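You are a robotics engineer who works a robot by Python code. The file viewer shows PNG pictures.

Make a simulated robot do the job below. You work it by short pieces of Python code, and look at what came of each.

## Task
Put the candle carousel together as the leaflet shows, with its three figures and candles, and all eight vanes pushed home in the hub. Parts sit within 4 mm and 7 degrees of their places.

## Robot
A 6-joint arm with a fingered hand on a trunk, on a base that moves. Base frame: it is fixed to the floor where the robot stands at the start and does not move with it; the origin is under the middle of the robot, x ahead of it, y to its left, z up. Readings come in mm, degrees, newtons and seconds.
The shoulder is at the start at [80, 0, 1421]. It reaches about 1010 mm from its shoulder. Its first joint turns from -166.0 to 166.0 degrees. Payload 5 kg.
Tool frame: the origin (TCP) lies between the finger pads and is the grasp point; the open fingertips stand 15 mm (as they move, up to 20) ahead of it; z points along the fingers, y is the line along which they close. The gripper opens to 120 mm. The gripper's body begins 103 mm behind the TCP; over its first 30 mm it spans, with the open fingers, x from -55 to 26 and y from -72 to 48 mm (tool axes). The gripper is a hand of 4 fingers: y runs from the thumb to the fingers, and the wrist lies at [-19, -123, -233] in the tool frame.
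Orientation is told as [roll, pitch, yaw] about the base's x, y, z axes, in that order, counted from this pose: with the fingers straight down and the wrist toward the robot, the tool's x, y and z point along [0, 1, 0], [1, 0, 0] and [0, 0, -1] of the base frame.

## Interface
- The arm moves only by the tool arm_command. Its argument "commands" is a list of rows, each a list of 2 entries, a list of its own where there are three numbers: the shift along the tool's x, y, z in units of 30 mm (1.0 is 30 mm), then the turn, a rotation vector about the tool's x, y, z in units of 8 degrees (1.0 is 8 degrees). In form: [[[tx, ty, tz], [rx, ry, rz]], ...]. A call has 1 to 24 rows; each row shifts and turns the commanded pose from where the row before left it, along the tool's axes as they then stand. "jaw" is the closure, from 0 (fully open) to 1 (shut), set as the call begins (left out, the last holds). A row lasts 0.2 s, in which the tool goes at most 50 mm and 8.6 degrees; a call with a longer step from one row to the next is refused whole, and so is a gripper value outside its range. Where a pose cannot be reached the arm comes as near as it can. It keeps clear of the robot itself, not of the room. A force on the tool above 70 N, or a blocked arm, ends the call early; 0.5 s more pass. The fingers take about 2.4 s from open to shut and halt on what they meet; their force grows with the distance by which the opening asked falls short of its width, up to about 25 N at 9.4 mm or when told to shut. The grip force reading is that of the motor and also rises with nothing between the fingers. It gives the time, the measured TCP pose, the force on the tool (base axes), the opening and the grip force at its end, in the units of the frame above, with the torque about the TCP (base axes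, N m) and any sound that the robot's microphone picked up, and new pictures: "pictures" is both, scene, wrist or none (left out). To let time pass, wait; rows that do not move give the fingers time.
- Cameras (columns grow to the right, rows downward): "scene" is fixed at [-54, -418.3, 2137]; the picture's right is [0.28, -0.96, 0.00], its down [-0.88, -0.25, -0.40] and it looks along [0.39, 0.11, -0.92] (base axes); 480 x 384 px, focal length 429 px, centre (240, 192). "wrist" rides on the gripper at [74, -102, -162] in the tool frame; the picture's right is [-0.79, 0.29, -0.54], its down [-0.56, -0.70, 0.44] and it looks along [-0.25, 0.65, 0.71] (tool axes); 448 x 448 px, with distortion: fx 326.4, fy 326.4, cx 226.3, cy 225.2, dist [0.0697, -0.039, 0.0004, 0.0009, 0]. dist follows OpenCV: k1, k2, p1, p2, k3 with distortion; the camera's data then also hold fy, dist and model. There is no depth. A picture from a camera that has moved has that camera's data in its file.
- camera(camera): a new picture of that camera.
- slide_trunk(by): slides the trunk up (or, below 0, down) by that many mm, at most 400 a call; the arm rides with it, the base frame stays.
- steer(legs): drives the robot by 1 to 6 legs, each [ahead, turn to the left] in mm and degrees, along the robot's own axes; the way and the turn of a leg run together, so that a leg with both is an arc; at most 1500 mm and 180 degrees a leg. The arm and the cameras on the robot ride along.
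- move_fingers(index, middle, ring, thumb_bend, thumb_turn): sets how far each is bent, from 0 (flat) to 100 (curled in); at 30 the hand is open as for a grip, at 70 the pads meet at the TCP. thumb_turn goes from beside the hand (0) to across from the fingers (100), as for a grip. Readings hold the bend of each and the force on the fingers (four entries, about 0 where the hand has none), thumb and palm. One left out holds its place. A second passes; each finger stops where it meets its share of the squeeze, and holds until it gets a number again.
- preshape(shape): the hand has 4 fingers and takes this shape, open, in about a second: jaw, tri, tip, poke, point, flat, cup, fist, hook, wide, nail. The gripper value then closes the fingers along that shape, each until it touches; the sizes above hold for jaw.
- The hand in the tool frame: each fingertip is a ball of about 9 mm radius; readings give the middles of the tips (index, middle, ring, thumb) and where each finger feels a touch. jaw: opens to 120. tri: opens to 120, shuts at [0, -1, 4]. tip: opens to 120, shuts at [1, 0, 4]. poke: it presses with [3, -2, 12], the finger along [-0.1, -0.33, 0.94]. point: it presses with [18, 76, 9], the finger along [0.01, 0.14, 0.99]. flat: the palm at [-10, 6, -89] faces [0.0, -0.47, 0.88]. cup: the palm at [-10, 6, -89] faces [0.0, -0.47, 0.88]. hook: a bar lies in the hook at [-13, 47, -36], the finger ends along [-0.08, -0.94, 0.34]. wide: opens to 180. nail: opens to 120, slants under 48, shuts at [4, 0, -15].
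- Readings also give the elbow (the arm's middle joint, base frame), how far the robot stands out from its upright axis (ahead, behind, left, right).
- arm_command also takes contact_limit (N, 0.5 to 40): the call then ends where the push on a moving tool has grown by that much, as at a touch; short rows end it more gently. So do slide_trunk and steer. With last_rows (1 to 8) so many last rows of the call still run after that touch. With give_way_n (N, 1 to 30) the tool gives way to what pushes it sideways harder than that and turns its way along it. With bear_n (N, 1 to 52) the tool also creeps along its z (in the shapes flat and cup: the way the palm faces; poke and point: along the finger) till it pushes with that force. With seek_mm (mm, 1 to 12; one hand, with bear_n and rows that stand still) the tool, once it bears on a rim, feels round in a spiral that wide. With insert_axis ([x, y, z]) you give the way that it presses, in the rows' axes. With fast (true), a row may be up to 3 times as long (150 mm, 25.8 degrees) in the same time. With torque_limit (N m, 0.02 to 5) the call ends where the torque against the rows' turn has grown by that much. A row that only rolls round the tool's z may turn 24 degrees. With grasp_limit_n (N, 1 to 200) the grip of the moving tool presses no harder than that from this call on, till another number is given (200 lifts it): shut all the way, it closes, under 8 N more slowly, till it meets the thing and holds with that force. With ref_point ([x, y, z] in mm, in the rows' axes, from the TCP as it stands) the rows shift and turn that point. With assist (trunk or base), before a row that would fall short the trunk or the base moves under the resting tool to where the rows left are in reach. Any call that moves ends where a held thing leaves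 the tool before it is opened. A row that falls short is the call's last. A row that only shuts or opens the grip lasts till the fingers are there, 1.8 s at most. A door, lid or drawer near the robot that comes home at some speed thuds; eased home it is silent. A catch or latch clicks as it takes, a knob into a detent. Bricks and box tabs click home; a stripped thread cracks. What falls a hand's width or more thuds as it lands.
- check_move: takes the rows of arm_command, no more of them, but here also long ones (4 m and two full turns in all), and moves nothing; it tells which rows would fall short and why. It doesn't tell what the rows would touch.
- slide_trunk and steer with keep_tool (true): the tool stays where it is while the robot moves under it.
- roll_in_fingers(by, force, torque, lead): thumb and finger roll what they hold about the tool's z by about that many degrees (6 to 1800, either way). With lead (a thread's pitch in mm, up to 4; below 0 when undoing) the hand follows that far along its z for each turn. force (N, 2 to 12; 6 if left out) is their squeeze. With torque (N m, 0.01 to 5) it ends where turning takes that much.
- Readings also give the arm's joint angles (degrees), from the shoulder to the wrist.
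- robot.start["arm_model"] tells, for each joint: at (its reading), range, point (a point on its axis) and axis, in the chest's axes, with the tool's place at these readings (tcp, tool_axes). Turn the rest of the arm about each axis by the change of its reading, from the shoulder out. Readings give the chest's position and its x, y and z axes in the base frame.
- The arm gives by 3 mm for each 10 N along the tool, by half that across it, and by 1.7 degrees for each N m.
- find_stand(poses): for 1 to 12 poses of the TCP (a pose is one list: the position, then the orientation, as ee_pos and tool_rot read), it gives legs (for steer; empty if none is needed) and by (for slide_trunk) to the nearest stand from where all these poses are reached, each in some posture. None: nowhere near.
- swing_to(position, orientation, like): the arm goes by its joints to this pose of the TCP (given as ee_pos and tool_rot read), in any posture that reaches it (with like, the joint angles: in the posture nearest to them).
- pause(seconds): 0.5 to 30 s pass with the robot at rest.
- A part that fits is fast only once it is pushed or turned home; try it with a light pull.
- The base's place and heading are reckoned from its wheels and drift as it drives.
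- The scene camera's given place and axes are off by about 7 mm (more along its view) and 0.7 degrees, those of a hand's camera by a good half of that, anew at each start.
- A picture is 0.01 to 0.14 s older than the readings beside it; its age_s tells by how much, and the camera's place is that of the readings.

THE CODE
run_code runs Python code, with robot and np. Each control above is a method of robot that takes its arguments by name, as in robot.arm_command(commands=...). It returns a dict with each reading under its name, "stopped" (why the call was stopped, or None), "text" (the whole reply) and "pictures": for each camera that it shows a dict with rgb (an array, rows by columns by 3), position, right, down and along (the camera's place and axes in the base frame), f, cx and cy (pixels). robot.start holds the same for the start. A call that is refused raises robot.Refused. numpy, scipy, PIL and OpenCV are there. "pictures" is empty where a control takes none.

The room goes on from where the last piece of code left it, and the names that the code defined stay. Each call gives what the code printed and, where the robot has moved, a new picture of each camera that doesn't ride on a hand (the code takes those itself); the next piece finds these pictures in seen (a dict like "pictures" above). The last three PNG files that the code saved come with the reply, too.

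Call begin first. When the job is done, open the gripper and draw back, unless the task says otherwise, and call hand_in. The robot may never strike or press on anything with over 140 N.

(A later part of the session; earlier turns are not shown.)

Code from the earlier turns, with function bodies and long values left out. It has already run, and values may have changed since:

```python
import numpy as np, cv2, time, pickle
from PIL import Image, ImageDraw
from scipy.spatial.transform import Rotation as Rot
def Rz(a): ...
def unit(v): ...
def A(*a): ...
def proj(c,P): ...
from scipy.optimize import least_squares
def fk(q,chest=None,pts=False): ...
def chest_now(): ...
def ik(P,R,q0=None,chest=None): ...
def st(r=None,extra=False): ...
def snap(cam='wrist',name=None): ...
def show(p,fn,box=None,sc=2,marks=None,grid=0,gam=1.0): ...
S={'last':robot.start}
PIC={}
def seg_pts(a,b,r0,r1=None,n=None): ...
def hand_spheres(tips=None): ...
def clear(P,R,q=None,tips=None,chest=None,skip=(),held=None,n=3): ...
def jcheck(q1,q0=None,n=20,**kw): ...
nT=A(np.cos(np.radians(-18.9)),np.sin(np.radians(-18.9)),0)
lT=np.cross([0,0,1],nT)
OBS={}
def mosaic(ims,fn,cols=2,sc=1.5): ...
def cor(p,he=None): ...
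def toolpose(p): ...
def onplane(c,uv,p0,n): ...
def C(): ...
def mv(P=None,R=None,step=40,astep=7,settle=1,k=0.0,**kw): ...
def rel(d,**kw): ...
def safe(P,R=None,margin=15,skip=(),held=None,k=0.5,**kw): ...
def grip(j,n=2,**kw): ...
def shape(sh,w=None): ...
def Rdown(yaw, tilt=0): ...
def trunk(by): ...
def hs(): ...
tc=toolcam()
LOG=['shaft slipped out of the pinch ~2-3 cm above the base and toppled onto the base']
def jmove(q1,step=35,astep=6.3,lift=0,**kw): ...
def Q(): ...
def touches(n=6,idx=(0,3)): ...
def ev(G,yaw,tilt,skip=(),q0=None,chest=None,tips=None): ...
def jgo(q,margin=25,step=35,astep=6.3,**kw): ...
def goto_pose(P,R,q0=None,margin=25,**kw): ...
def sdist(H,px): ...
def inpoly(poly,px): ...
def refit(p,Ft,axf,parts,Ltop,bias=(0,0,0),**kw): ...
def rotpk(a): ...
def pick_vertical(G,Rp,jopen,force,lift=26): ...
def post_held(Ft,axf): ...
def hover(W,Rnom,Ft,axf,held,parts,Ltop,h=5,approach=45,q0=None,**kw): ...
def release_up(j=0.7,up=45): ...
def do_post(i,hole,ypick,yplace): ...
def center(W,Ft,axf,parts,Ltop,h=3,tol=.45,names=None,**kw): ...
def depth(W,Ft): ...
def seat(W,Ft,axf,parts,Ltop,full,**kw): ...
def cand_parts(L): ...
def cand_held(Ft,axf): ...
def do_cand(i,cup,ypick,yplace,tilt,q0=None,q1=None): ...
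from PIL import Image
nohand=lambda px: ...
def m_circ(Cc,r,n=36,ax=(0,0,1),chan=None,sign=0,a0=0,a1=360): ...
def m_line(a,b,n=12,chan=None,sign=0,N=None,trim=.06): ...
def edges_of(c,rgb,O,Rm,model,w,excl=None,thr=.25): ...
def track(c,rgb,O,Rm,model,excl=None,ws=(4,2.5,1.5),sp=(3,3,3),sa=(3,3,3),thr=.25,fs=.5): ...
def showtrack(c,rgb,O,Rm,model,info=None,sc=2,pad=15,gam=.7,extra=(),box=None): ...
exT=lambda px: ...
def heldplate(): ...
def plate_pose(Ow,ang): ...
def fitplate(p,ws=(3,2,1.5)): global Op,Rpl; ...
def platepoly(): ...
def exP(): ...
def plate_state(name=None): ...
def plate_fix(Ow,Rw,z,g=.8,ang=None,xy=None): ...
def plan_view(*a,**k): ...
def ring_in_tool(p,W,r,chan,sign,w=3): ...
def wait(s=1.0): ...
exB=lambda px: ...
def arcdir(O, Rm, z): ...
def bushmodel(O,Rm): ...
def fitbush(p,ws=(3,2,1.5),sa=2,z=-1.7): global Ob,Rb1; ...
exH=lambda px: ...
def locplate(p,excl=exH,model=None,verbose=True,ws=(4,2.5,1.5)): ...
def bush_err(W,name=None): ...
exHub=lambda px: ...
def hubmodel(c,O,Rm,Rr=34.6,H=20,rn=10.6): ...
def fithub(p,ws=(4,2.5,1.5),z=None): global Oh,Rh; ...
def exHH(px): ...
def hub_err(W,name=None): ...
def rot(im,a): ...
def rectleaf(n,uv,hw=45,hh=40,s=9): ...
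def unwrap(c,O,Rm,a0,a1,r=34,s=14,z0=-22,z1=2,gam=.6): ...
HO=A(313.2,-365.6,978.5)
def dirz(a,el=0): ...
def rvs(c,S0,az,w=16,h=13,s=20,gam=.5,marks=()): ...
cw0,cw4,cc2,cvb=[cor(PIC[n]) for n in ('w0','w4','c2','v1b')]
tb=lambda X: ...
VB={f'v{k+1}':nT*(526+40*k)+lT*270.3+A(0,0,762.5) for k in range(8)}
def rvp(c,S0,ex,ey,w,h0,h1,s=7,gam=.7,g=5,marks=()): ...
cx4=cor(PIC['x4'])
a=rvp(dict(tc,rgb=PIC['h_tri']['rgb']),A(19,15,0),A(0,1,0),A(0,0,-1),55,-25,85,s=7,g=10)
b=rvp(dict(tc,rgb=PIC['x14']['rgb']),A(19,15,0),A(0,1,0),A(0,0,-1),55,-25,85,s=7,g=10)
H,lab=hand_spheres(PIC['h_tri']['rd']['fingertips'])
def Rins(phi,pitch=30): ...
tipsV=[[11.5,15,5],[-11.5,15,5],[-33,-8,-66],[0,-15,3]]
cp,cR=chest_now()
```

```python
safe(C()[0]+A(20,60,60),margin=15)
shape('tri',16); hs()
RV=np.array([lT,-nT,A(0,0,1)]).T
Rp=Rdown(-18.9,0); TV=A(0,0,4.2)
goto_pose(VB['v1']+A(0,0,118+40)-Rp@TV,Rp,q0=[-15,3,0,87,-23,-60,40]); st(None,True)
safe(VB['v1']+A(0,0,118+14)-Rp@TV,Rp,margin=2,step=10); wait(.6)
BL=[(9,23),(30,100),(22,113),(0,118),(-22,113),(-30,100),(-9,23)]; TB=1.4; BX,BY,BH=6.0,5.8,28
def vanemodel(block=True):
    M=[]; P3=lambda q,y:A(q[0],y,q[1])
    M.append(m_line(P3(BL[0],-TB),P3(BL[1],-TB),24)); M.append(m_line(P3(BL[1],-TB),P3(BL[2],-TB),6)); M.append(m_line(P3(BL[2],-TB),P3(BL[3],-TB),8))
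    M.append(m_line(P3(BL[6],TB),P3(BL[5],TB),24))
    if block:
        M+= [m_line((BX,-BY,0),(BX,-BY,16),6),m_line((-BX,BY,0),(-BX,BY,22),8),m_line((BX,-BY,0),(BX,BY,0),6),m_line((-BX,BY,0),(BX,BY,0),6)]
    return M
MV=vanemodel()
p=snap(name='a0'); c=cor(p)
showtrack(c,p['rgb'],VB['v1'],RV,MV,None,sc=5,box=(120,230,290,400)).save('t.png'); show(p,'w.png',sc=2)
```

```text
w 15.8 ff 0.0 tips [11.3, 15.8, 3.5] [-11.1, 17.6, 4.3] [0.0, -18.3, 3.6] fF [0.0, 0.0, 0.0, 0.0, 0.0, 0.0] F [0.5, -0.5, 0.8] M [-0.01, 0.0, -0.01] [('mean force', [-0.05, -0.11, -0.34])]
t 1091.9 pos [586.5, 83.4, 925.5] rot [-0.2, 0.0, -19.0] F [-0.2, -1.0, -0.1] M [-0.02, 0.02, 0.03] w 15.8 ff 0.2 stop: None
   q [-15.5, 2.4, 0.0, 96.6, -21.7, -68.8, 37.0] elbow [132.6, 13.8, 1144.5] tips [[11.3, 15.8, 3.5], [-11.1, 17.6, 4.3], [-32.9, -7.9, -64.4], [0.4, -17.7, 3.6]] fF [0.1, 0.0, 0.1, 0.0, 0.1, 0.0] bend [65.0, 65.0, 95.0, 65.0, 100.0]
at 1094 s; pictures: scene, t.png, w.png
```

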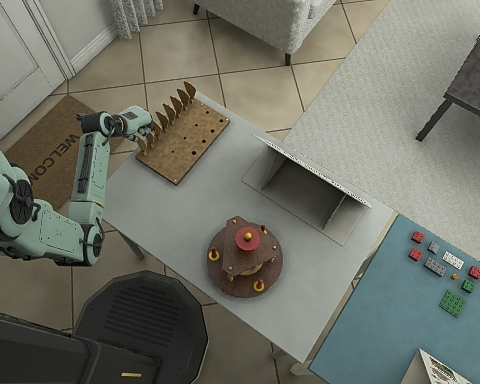

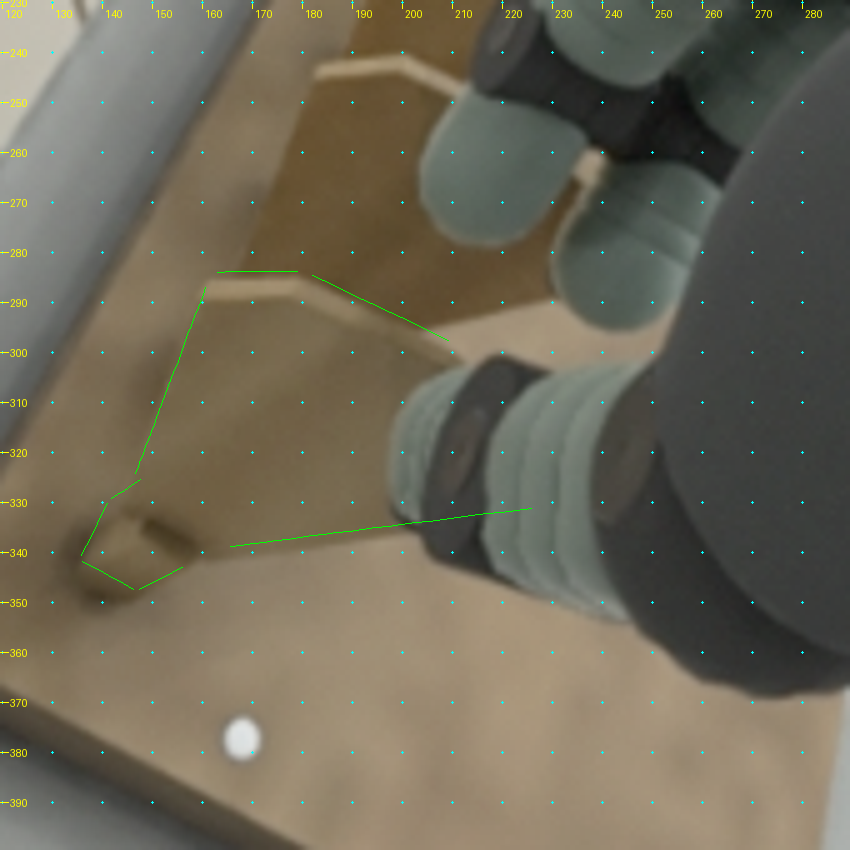

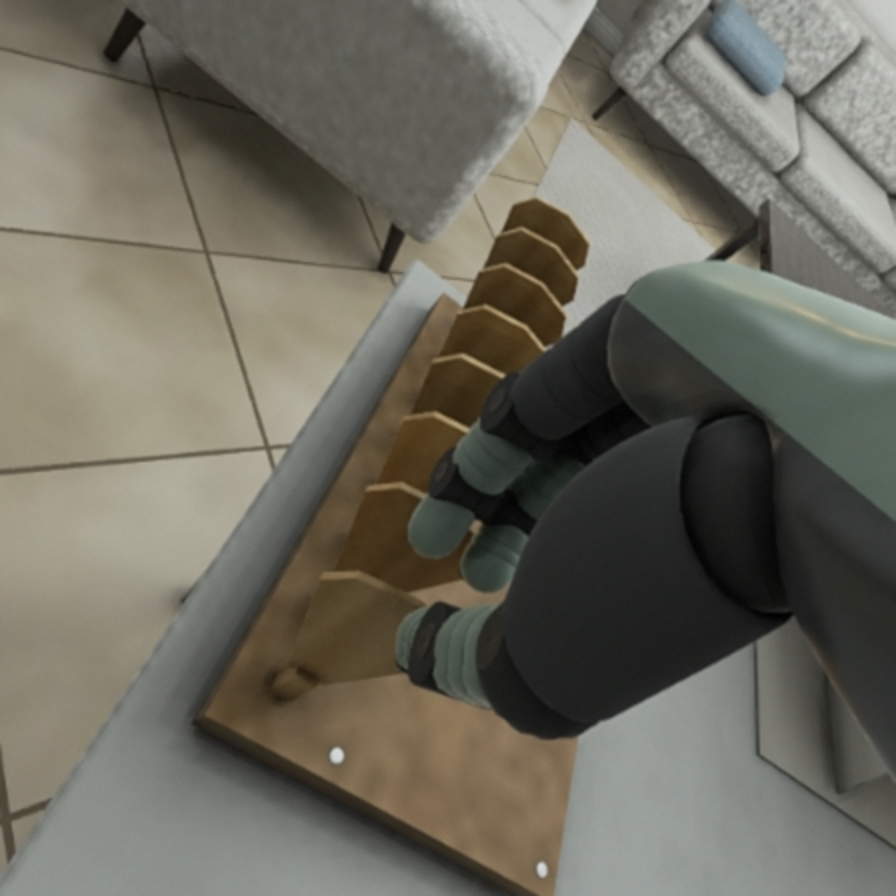

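```python
P3=lambda q,y:A(q[0],y,q[1])
MTOP=[]
for i in (1,2):
    for y in (-TB,TB): MTOP.append(m_line(P3(BL[i],y),P3(BL[i+1],y),8,chan=(1,1,1),sign=-1,N=A(0,np.sign(y),0),trim=.12))
MTOP+=[m_line(P3(BL[0],-TB),P3(BL[1],-TB),10,trim=.0)]; MTOP[-1]={k:(v[5:] if isinstance(v,np.ndarray) else v) for k,v in MTOP[-1].items()}
MTOP+=[m_line(P3(BL[6],TB),P3(BL[5],TB),12)]
THV=np.array([(448,150),(300,200),(262,250),(250,299),(228,300),(218,297),(202,304),(194,320),(195,335),(205,346),(240,360),(280,375),(448,405)],np.float32)
exV=lambda px:inpoly(THV,px)
def vane_top(p,k,ws=(4,2.5,1.5)):
    P,R=toolpose(p); O=R.T@(VB[k]-P); Rm=R.T@RV
    O,Rm,inf=track(tc,p['rgb'],O,Rm,MTOP,exV,ws=ws,sp=(2,2,.02),sa=(.05,.05,.3)); t=O+Rm@A(0,0,110); print(' top in tool',t,inf['x'],inf['n']); return O,Rm,inf,t
O,Rm,inf,t=vane_top(p,'v1')
P,R=C(); mv(P+R@A(t[0]-.3,t[1]-.3,12),step=3,contact_limit=1.5); wait(.5)
p=snap(name='a1'); O,Rm,inf,t=vane_top(p,'v1'); im1=showtrack(tc,p['rgb'],O,Rm,MTOP,inf,sc=5,box=(130,220,290,370))
P,R=C(); r=mv(P+R@A((t[0]-.3)*.7,(t[1]-.3)*.7,t[2]+6-4.2),step=2,contact_limit=1.5); wait(.5); hs()
p=snap(name='a2'); O,Rm,inf,t=vane_top(p,'v1'); im2=showtrack(tc,p['rgb'],O,Rm,MTOP,inf,sc=5,box=(130,220,290,370))
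mosaic([im1,im2],'t.png',sc=1)
```

```text
top in tool [ 0.97 -1.38 24.59] [-0.15  3.05  0.    1.1  -0.    0.27] (42, 43)
 top in tool [-0.91 -0.1  14.55] [-0.21  0.29  0.    0.03  0.01 -0.13] (34, 41)
t 1098.1 pos [584.5, 86.4, 872.0] rot [-0.1, -0.4, -18.6] F [-0.8, 0.4, 0.1] M [-0.03, -0.01, 0.0] w 16.2 ff 0.0 stop: stopped in row 10: the force on the tool changed by as much as was asked; the commanded pose now lies on the row's line, as far along as the tool got
    touch : [None, [-10.2, 43.3, -4.3], None, None]
    stopped in row 10 : the force on the tool changed by as much as was asked; the commanded pose now lies on the row's line, as far along as the tool got
w 17.1 ff 0.1 tips [11.3, 15.8, 3.5] [-10.3, 17.2, 3.8] [-0.1, -19.3, 4.0] fF [0.1, 1.6, 0.1, 0.0, 0.0, 0.0] F [-1.5, 1.0, -0.5] M [-0.01, -0.05, -0.03] [('mean force', [-0.97, 0.74, 0.4]), ('touch', [None, [-10.1, 43.6, -3.9], None, None])]
 top in tool [ 0.46  1.01 -0.09] [-0.4   0.6   0.    0.02  0.    0.07] (35, 39)
at 1099 s; pictures: scene, t.png
```

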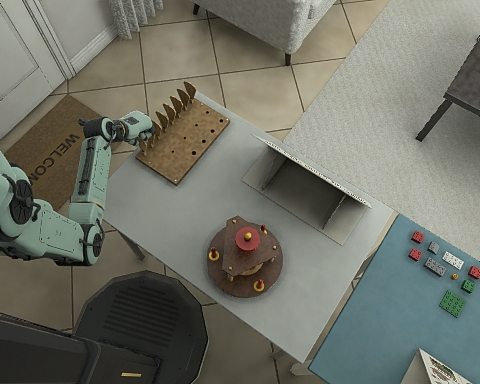

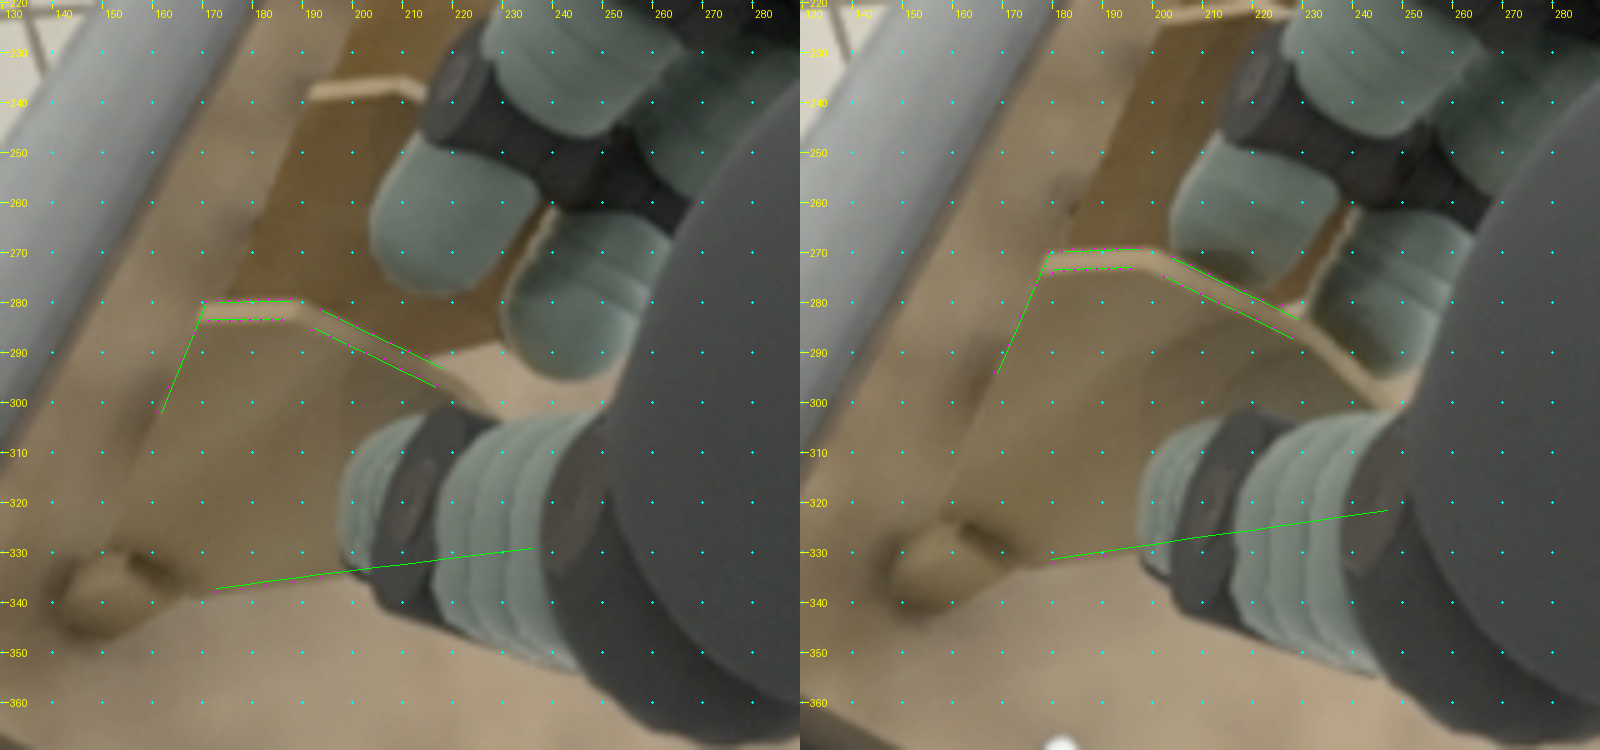

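```python
LOG.append('back of middle finger brushed neighbour vane v2 in rack (1.6 N), no harm')
grip(1-8/120.,n=3); wait(.6); hs()
grip(1.0,n=3,grasp_limit_n=12); wait(1.5); T=touches(3,(0,1,3)); p1=snap(name='a3')
r=rel((0,0,8),step=1.5,contact_limit=6); hs(); p2=snap(name='a4')
if not r.get('bad'):
    r=rel((0,0,20),step=2,contact_limit=6); T=touches(3,(0,1,3))
p3=snap(name='a5')
mosaic([show(q,None,box=(130,220,290,370),sc=4,gam=.7) for q in (p1,p2,p3)],'t.png',cols=3,sc=1)
```

```text
w 8.4 ff 2.1 tips [11.2, 9.9, 3.7] [-11.0, 12.4, 4.0] [-0.2, -10.1, 1.9] fF [0.1, 0.0, 0.1, 0.0, 0.0, 0.1] F [-0.5, 0.5, -0.7] M [0.0, -0.01, -0.01] [('mean force', [0.18, 0.1, 0.11])]
touch [[12.0, 0.7, 4.2], [-12.2, 1.6, 4.4], [0.2, -2.0, 2.7]] tips [[12.5, 7.6, 4.1], [-11.8, 8.0, 4.1], [-0.2, -9.0, 3.3]] w 0.9 fF [5.2, 4.8, 0.0, 0.0, 9.9, 0.1] Fm [-0.01 -0.01  0.03]
w 0.2 ff 11.7 tips [11.6, 7.4, 4.6] [-11.8, 8.0, 4.1] [0.1, -9.5, 2.9] fF [5.8, 4.3, 0.0, 0.1, 10.0, 0.0] F [-0.2, 0.2, 0.7] M [0.01, 0.0, -0.02] [('touch', [[11.1, 0.7, 4.6], [-11.9, 1.2, 4.3], None, [0.4, -2.6, 4.0]])]
touch [[11.0, 1.0, 4.1], [-10.8, 0.8, 3.8], [-0.1, -2.0, 3.9]] tips [[10.5, 7.2, 4.3], [-10.5, 8.3, 4.0], [-0.1, -8.5, 3.1]] w 0.3 fF [6.1, 5.0, 0.0, 0.0, 11.2, 0.1] Fm [ 0.09 -0.15 -0.02]
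at 1110 s; pictures: scene, t.png
```

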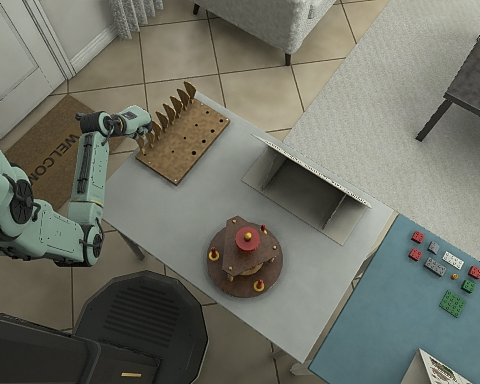

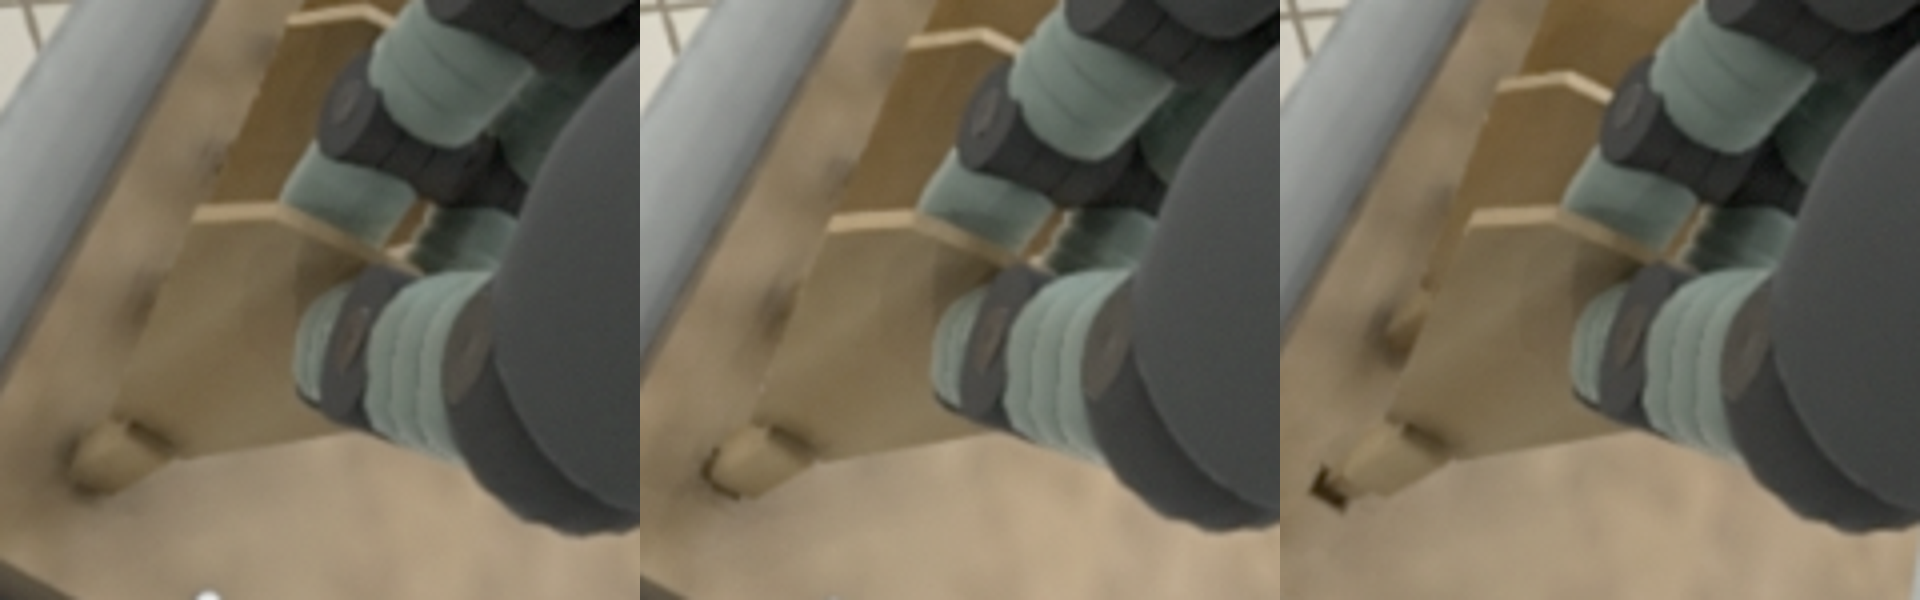

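```python
Ov=A(0.5,-0.5,110); Rv=Rp.T@RV
def heldvane():
    H=np.vstack([seg_pts((0,0,-20),(0,0,28),7,9),seg_pts((6,0,30),(26,0,100),5),seg_pts((-6,0,30),(-26,0,100),5)]); H[:,:3]=H[:,:3]@Rv.T+Ov; return H
r=rel((0,0,10),step=5)
safe(C()[0]-nT*110,margin=-5,held=heldvane(),step=15,skip=('v1',)); OBS.pop('v1')
ps=[]
for i in range(8):
    wait(1.0); ps.append(snap())
PIC['a6']=ps[-1]
mosaic([show(q,None,box=(140,305,185,355),sc=9,gam=.8,grid=5) for q in ps],'t.png',cols=4,sc=1)
showtrack(tc,ps[-1]['rgb'],Ov,Rv,MV,None,sc=8,box=(135,255,255,355)).save('c.png')
```

```text
at 1121 s; pictures: scene, t.png, c.png
```

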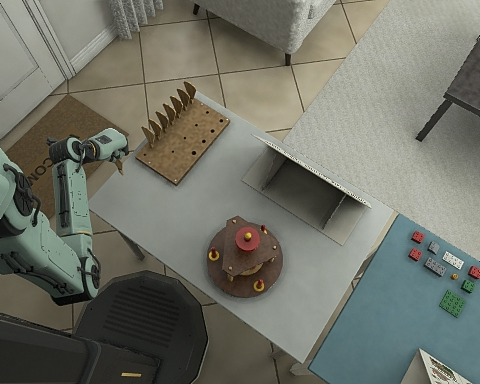

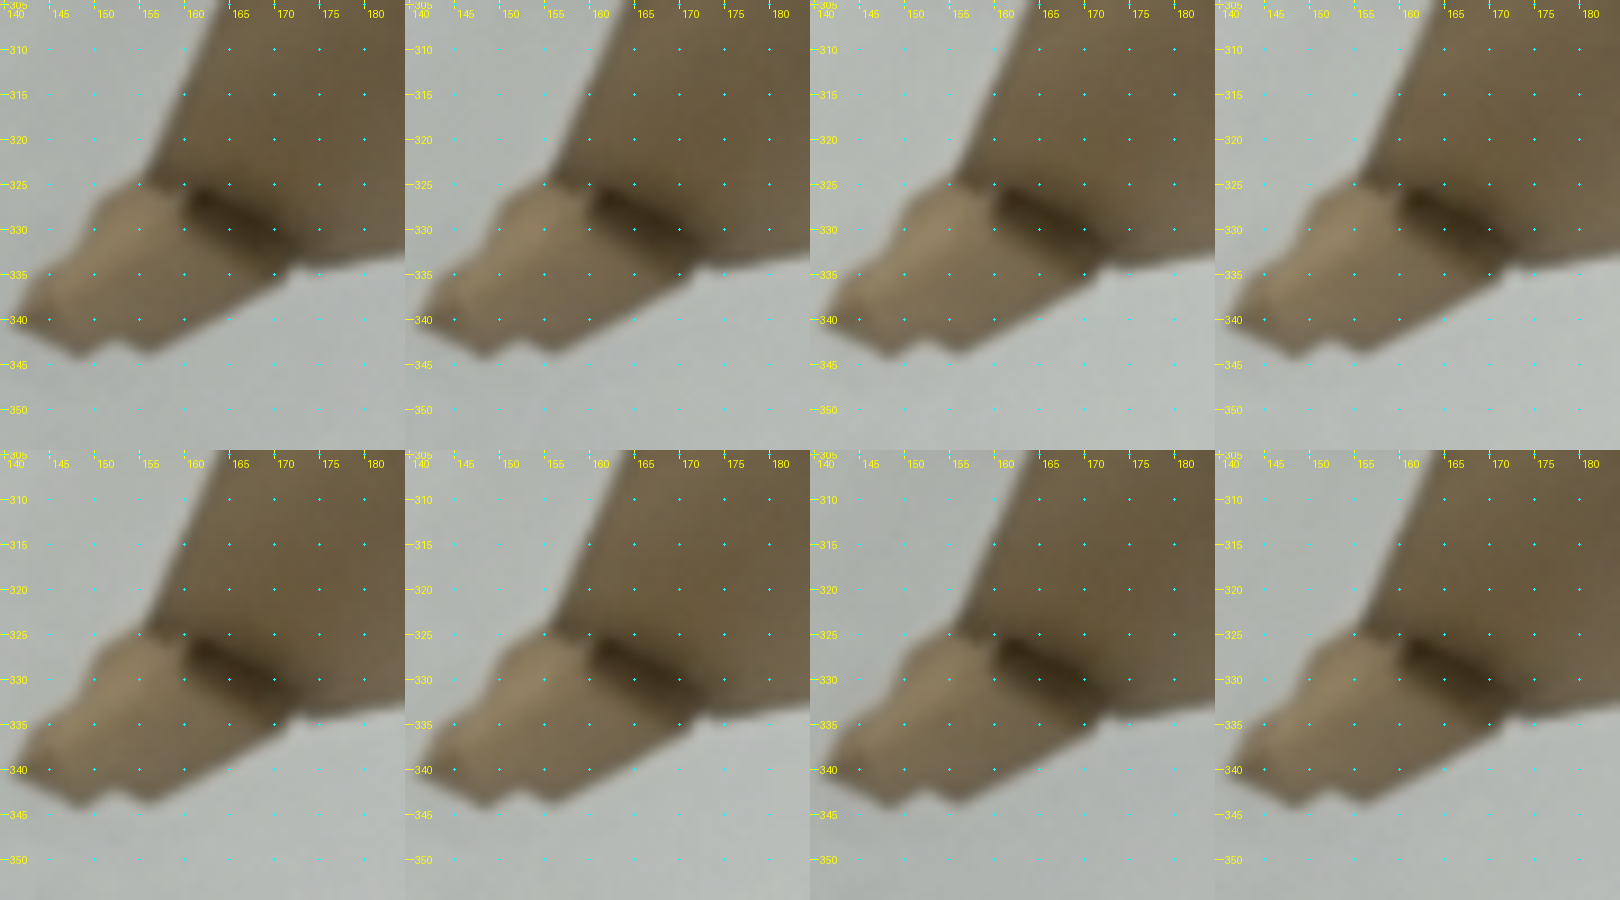

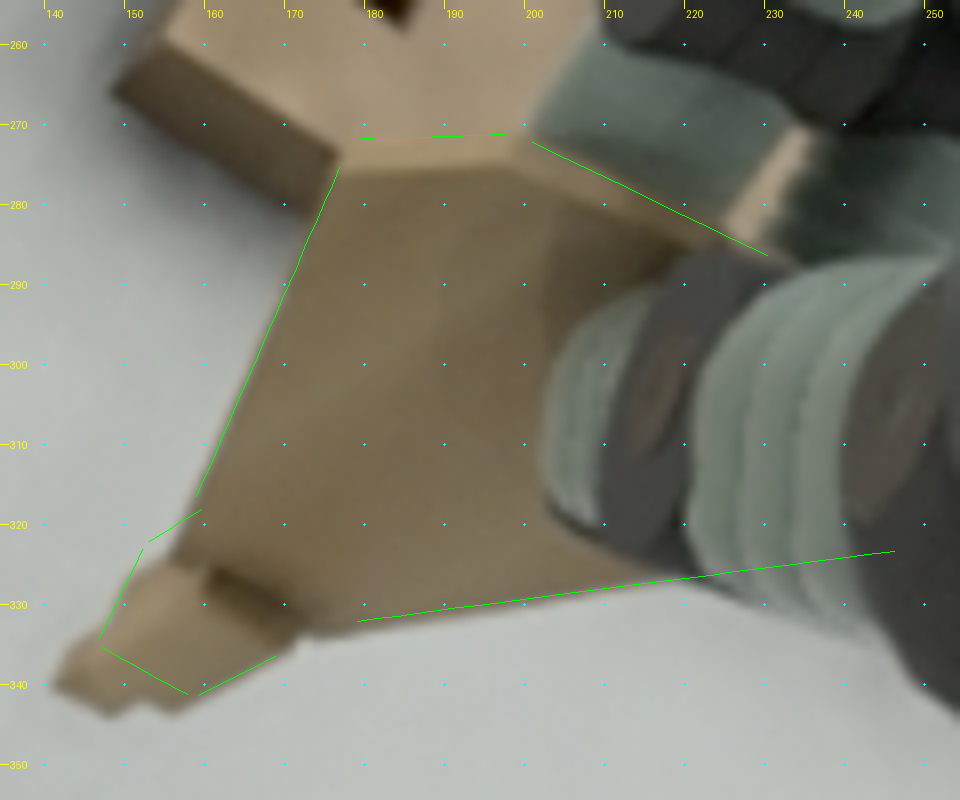

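```python
avg=np.mean([q['rgb'].astype(np.float32) for q in ps],0).round().astype(np.uint8); PIC['a6']=dict(ps[-1],rgb=avg)
VD=dict(bx=6.0,by=5.5,tx=3.7,ty=2.2,L=18.)
def vanemodel(D=VD,tenon=True,top=True):
    bx,by,tx,ty,L=D['bx'],D['by'],D['tx'],D['ty'],D['L']
    M=[m_line(P3(BL[0],-TB),P3(BL[1],-TB),20),m_line(P3(BL[6],TB),P3((-21,67),TB),14)]
    if top:
        M+=[m_line(P3(BL[1],TB),P3(BL[2],TB),8,chan=(1,1,1),sign=-1,N=A(0,1,0),trim=.15),m_line(P3(BL[2],TB),P3((8,116.2),TB),6,chan=(1,1,1),sign=-1,N=A(0,1,0),trim=.15)]
    M+=[m_line((bx,-by,0),(bx,-by,9),4,trim=.2),m_line((-bx,by,0),(-bx,by,24),10,trim=.1),m_line((bx,-by,0),(bx,0.5,0),4,trim=.2),m_line((-bx,by,0),(-bx+3.5,by,0),3,trim=.3)]
    if tenon:
        M+=[m_line((tx,-ty,-L),(tx,ty,-L),4,trim=.25),m_line((-tx,ty,-L),(tx,ty,-L),6,trim=.2),m_line((tx,-ty,-L),(tx,-ty,-L+9),4,trim=.25),m_line((-tx,ty,-L),(-tx,ty,-L+6),3,trim=.3)]
    return M
Ov,Rv,inf=track(tc,avg,Ov,Rv,vanemodel(tenon=False),None,ws=(4,2.5,1.5),sp=(2,2,.5),sa=(2,2,1)); print(Ov,np.degrees(Rv[:2,2]),inf['n'])
for it in range(2):
    keys=list(VD); E=edges_of(tc,avg,Ov,Rv,vanemodel(),2.0 if it else 2.5)
    M0=vanemodel(); idx=[[int(np.argmin(np.linalg.norm(m['X']-x,axis=1))) for x in e[0]] for m,e in zip(M0,E)]
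    def f(x):
        D=dict(zip(keys,x[6:])); O=Ov+Rv@x[:3]; Rm=Rv@Rot.from_rotvec(np.radians(x[3:6])).as_matrix()
        return np.r_[np.concatenate([((np.atleast_2d(proj(tc,m['X'][i]@Rm.T+O))-e[1])*e[2]).sum(1)/.2 for m,i,e in zip(vanemodel(D),idx,E) if len(i)]),x[:3]/A(2,2,.3),x[3:6]/A(2,2,1),(x[6:]-A(6,5.5,3.7,2.2,18))/A(.5,1,.5,.5,5)]
    s=least_squares(f,np.r_[np.zeros(6),[VD[k] for k in keys]],loss='soft_l1'); x=s.x
    Ov=Ov+Rv@x[:3]; Rv=Rv@Rot.from_rotvec(np.radians(x[3:6])).as_matrix(); VD.update(zip(keys,map(float,x[6:])))
    print(Ov,np.degrees(Rv[:2,2]),VD,np.sqrt(np.diag(np.linalg.inv(s.jac.T@s.jac)))[6:],np.median(abs(s.fun))*.2)
showtrack(tc,avg,Ov,Rv,vanemodel(),dict(U=np.vstack([e[1] for e in E])),sc=12,box=(135,265,230,350)).save('t.png')
```

```text
[  0.68  -2.7  110.23] [-0.06  1.33] (63, 69)
[  0.79  -3.33 110.36] [-0.18  1.84] {'bx': 5.32001579232076, 'by': 5.313003074640955, 'tx': 3.887777671842797, 'ty': 2.3902453691998273, 'L': 17.568894282675704} [0.11 0.15 0.07 0.1  0.44] 0.06474823939607766
[  0.82  -3.4  110.54] [-0.25  1.96] {'bx': 5.319126430387231, 'by': 5.338897603859313, 'tx': 3.90319845390851, 'ty': 2.4003904605333184, 'L': 17.046072957920767} [0.13 0.17 0.08 0.1  0.48] 0.08659046334447734
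at 1121 s; pictures: t.png
```

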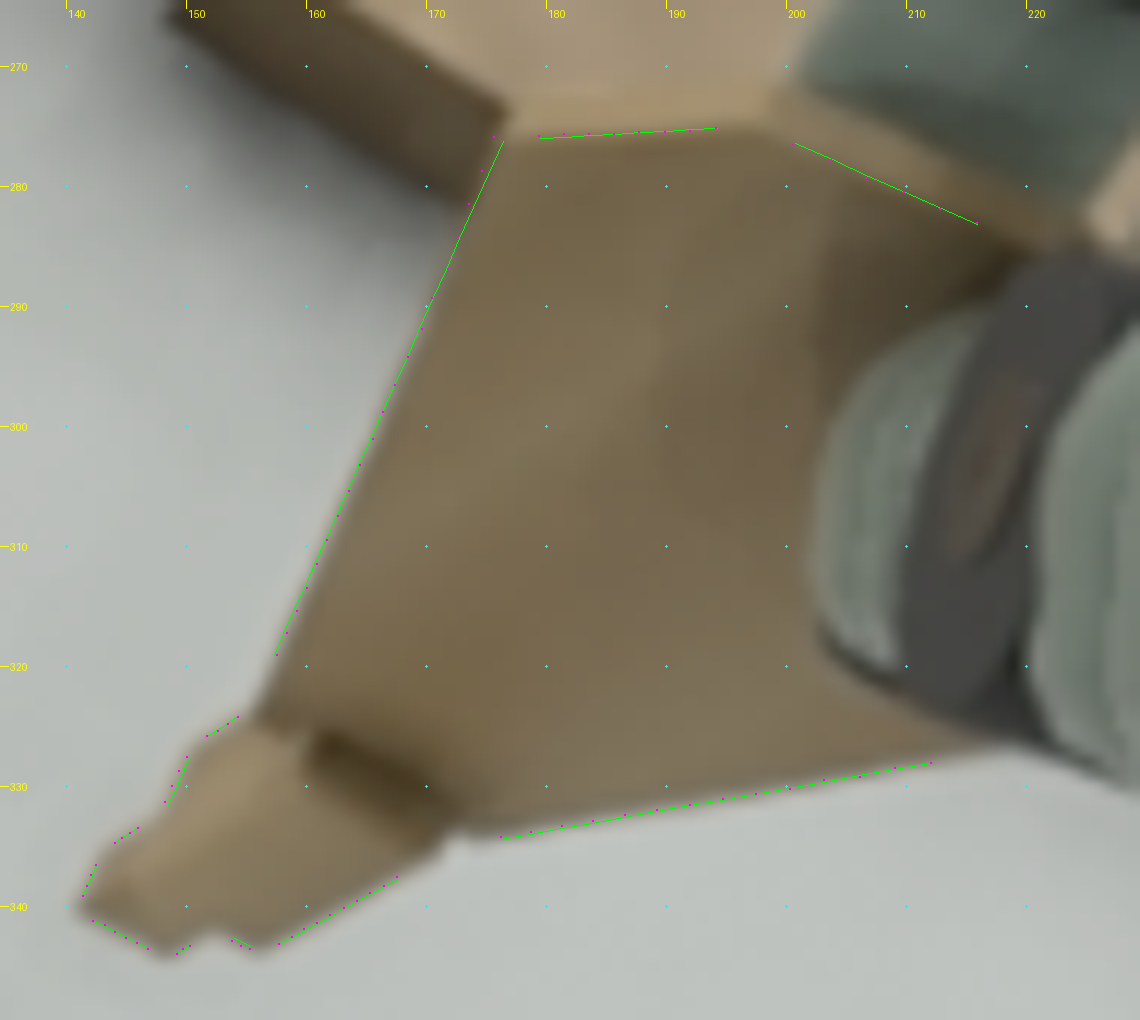

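```python
def trunk_to(z):
    by=z-S['last']['chest position'][2]; by=min(by,S['last']['trunk travel left (down, up)'][1]-1)
    if abs(by)>4: trunk(float(by))
trunk_to(1560); print(S['last']['chest position'])
VD.update(L=17.3)
def Rslot(phi):
    # vane part frame when seated: X along the slot, Z outward, Y the upper face
    r=dirz(phi); t=A(-r[1],r[0],0); w=np.cos(np.radians(30))*t+np.sin(np.radians(30))*A(0,0,1); return np.array([w,np.cross(r,w),r]).T
def ins_pose(phi,gap,O=None):
    O=HO if O is None else O
    R=Rslot(phi)@Rv.T; Ow=O+A(0,0,-10)+dirz(phi)*(34+gap+VD['L']); return Ow-R@Ov,R
HO=A(313.2,-365.6,977.3); OBS['hub']=('cyl',HO,35,957,979)
for phi,gap in ((81,25),(81,15),(81,-18),(88,25)):
    P,R=ins_pose(phi,gap); q,e=ik(P,R,A(0,0,0,84,-53,-110,-104)); print(phi,gap,q,e,clear(P,R,q,held=heldvane()))
P,R=ins_pose(81,20); q,e=ik(P,R,A(0,0,0,84,-53,-110,-104))
print([fk(Q()+(q-Q())*t)[0].round() for t in np.linspace(0,1,6)], jcheck(q,held=heldvane(),n=40))
```

```text
[-0.4, -0.5, 1557.1]
81 25 [  -5.04    0.85    0.     82.64  -48.45 -114.19  -98.18] 2.2758993462244944e-13 [(14.3, 'hub', 'held'), (37.6, 'knob', 'held'), (45.6, 'shaft', 'held')]
81 15 [  -3.56    0.52    0.     83.01  -49.05 -113.11  -99.28] 4.885108122343599e-13 [(4.3, 'hub', 'held'), (27.6, 'knob', 'held'), (35.6, 'shaft', 'held')]
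81 -18 [   1.44   -0.31    0.     83.94  -50.88 -109.38 -102.78] 4.531504041609421e-13 [(-17.7, 'hub', 'held'), (-5.3, 'knob', 'held'), (2.6, 'shaft', 'held')]
88 25 [  -8.29   -5.91    0.     89.82  -50.02 -111.64 -101.17] 5.66067210360706e-12 [(14.3, 'hub', 'held'), (37.7, 'knob', 'held'), (45.6, 'shaft', 'held')]
[array([479., 121., 923.]), array([451.,  36., 899.]), array([418., -41., 901.]), array([ 387., -104.,  920.]), array([ 362., -152.,  945.]), array([ 342., -186.,  967.])] (4.4, 'plate', 'held', 0.73)
at 1122 s; pictures: scene
```

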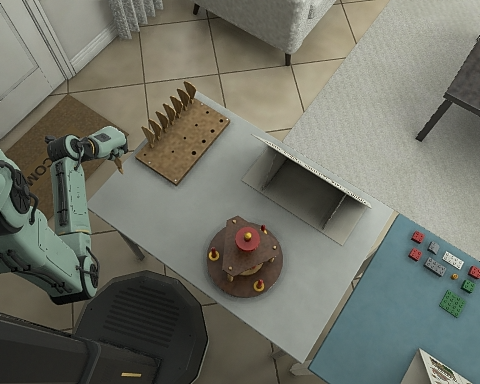

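```python
def to_insert(phi,gap=18):
    P,R=ins_pose(phi,gap); q,e=ik(P,R,A(0,0,0,84,-53,-110,-104)); assert e<.3
    qv_=q.copy(); qv_[0]-=16; qv_[5]+=3; H=heldvane()
    w1=jcheck(qv_,held=H,n=40); w2=jcheck(q,qv_,held=H,n=20); print(w1,w2)
    assert w2[0]>3
    if w1[0]>25: jmove(qv_,step=25,astep=5)
    else: jgo(qv_,margin=25,held=H,step=25,astep=5)
    jmove(q,step=12,astep=2); r=mv(P,R,k=.5); wait(.6)
to_insert(81); st(None,True)
p=snap(name='a7'); c=cor(p)
def slotmodel(phi,a=4.1,b=2.6):
    Rs=Rslot(phi); S0=A(0,0,-10)+dirz(phi)*33.85; cs=[S0+Rs@A(x,y,0) for x,y in ((a,b),(-a,b),(-a,-b),(a,-b))]
    return [m_line(cs[i],cs[(i+1)%4],5 if i%2==0 else 3,chan=(1,.5,.5),sign=1,N=unit((cs[i]+cs[(i+1)%4])/2-S0),trim=.2) for i in range(4)]
MS=sum([slotmodel(a) for a in (36,81,126)],[])
a=showtrack(c,p['rgb'],HO,np.eye(3),hubmodel(c,HO,np.eye(3),34.3,20)+MS,None,sc=7,box=(70,290,200,420),extra=[proj(tc,m['X']@Rv.T+Ov) for m in vanemodel()])
a.save('t.png'); show(p,'w.png',sc=2)
```

```text
(31.6, 'table', 'held', 0.12) (7.3, 'hub', 'held', 1.0)
t 1132.7 pos [341.0, -187.3, 967.9] rot [86.4, 61.4, 167.0] F [-0.3, -0.1, -0.4] M [0.01, 0.0, -0.02] w 0.6 ff 11.5 stop: None
   q [-3.9, 0.6, 0.0, 82.8, -49.0, -113.4, -99.0] elbow [124.7, 2.9, 1148.7] tips [[11.5, 7.2, 4.3], [-11.6, 8.1, 4.0], [-33.4, -4.9, -77.2], [0.5, -10.0, 2.6]] fF [5.8, 4.0, 0.0, 0.1, 9.7, 0.0] bend [70.0, 70.0, 100.0, 70.0, 100.0]
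    mean force : [0.13, -0.15, 0.2]
    touch : [[11.1, 0.8, 3.6], [-11.7, 1.1, 4.1], None, [0.7, -1.3, 2.5]]
at 1133 s; pictures: scene, t.png, w.png
```

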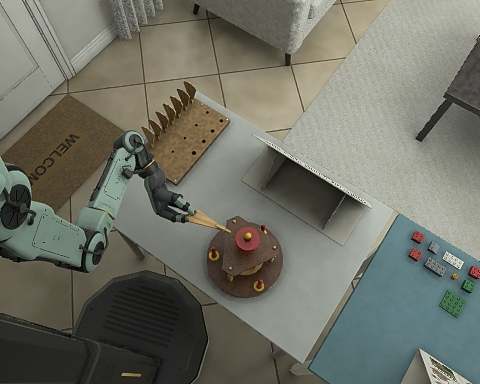

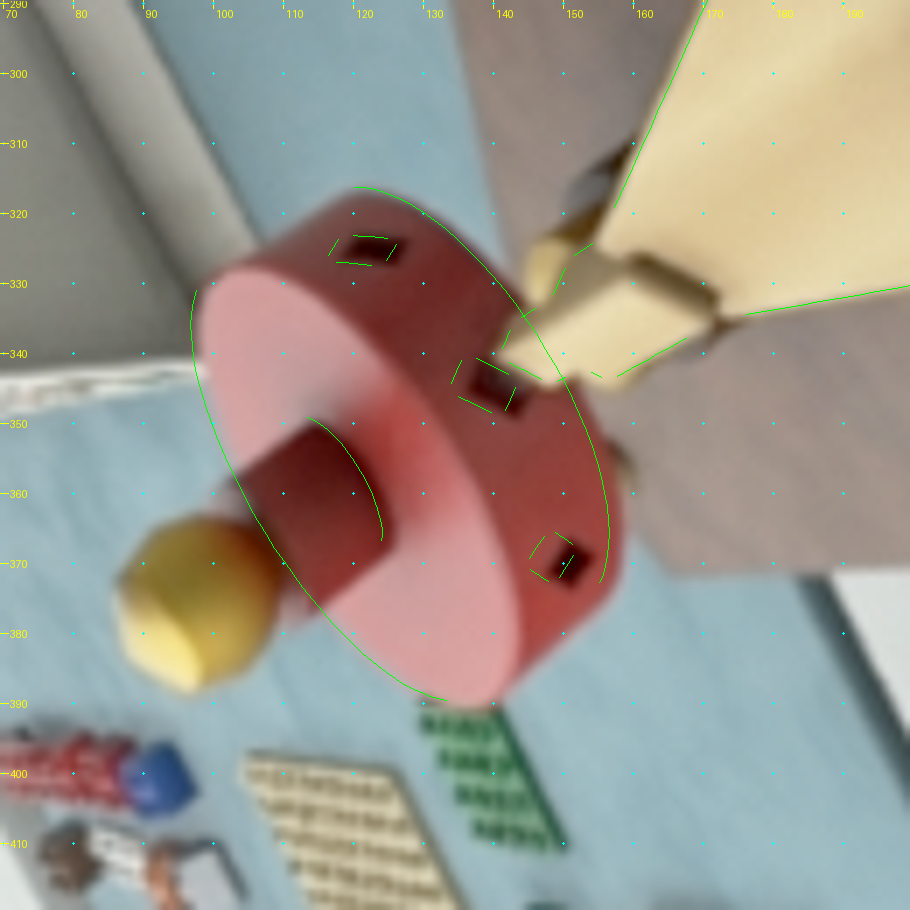

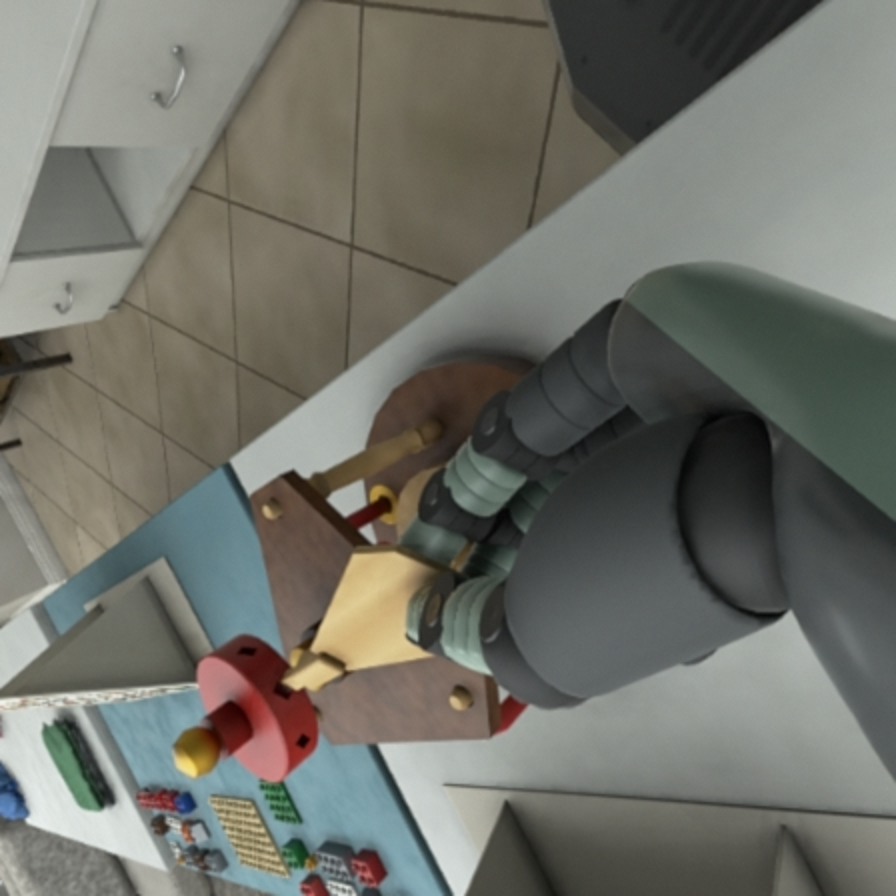

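```python
src='''
def vanehull(grow=1.5):
    Hs=[]
    for pts in ([(sx*4,sy*2.5,z) for sx in(-1,1) for sy in(-1,1) for z in(-18,0)],[(sx*6,sy*6,z) for sx in(-1,1) for sy in(-1,1) for z in(0,28)],[(x,y,z) for x,z in BL for y in(-1.5,1.5)]):
        Hs.append(cv2.convexHull(proj(tc,np.array(pts,float)@Rv.T+Ov).astype(np.float32)).reshape(-1,2).astype(float))
    return lambda px:np.any([sdist(H,px)<grow for H in Hs],0)
def fitvane(p,ws=(3,2,1.5),verbose=False):
    global Ov,Rv
    M=vanemodel(); O0=Ov.copy(); Rv0=Rv.copy()
    # pivot about the pinch, whose place in the hand is known well
    piv=A(0,0,104); M=[dict(m,X=m['X']-piv) for m in M]
    O,Rv,inf=track(tc,p['rgb'],Ov+Rv@piv,Rv,M,None,ws=ws,sp=(.5,.3,.1),sa=(2,1,.3),fs=.4); Ov=O-Rv@piv; inf['M']=vanemodel()
    if verbose: print('  vane',Ov,np.degrees(Rv[:2,2]),inf['n'])
    return inf
def hubview(c,O,Rm,slots):
    v=Rm.T@(c['position']-O); a=np.degrees(np.arctan2(v[1],v[0])); Rr=34.0
    M=[m_circ(A(0,0,-.4),Rr-.4,30,a0=a+95,a1=a+155),m_circ(A(0,0,-.4),Rr-.4,30,a0=a+205,a1=a+265),m_circ(A(0,0,-19.6),Rr-.3,40,a0=a-80,a1=a+80),m_circ(A(0,0,-.7),Rr-.3,30,a0=a-75,a1=a+75,chan=(1,1,1),sign=-1)]
    for s in (-1,1):
        d=dirz(a+s*84)*Rr; M.append(m_line(d+A(0,0,-2),d+A(0,0,-18),8))
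    return M+sum([slotmodel(s) for s in slots],[])
def fithub2(p,Ow,ang,slots=(-45,0,45),ws=(4,2.5,1.5),sd=1.0,excl=None,sang=3):
    # hub frame: x axis through the working slot
    P,R=toolpose(p); O=R.T@(Ow-P); Rm=R.T@Rz(ang); vh=vanehull(); ex=(lambda px:vh(px)|excl(px)) if excl else vh
    M=hubview(tc,O,Rm,slots); O,Rm,inf=track(tc,p['rgb'],O,Rm,M,ex,ws=ws,sp=(sd,3,sd),sa=(.5,.5,sang),fs=.5); inf['M']=M
    return O,Rm,inf
def tip_in_slot(O,Rm):
    Rs=Rm@Rslot(0); S0=O+Rm@A(34,0,-10); tip=Rs.T@(Ov+Rv@A(0,0,-VD['L'])-S0); rv=np.degrees(Rot.from_matrix(Rs.T@Rv).as_rotvec()); return tip,rv,Rs
'''
open('lib16.py','w').write(src); exec(src)
infv=fitvane(p,verbose=True)
for sd in (.1,1,5):
    O,Rm,inf=fithub2(p,HO,81,sd=sd,ws=(5,3,2,1.5)); P,R=toolpose(p)
    print(sd,'hub',P+R@O,inf['x'],inf['n'],round(inf['med'],2),inf['cov'],'tip',tip_in_slot(O,Rm)[:2])
a=showtrack(tc,p['rgb'],O,Rm,inf['M'],dict(U=np.vstack([inf['U'],infv['U']])),sc=9,box=(85,305,185,400),extra=[proj(tc,m['X']@Rv.T+Ov) for m in vanemodel()])
a.save('t.png')
```

```text
vane [  1.28  -4.   110.48] [-0.27  2.78] (68, 79)
0.1 hub [ 315.33 -362.93  977.39] [ 2.97 -1.69  0.09  0.52  0.97  0.61] (166, 182) 0.29 [0.46 0.09 0.17 0.16 0.17 0.35] tip (array([ 2.18,  1.  , 15.01]), array([-0.18, -0.22, -2.51]))
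1 hub [ 315.48 -361.49  977.96] [ 4.42 -1.61  0.66  0.57  0.76  0.58] (164, 182) 0.28 [0.72 0.09 0.28 0.17 0.19 0.33] tip (array([ 1.74,  0.36, 13.54]), array([ 0.02, -0.3 , -2.56]))
5 hub [ 315.51 -361.3   978.04] [ 4.61 -1.61  0.74  0.58  0.73  0.61] (161, 182) 0.29 [0.73 0.09 0.28 0.17 0.19 0.34] tip (array([ 1.68,  0.28, 13.34]), array([ 0.03, -0.33, -2.57]))
at 1133 s; pictures: t.png
```

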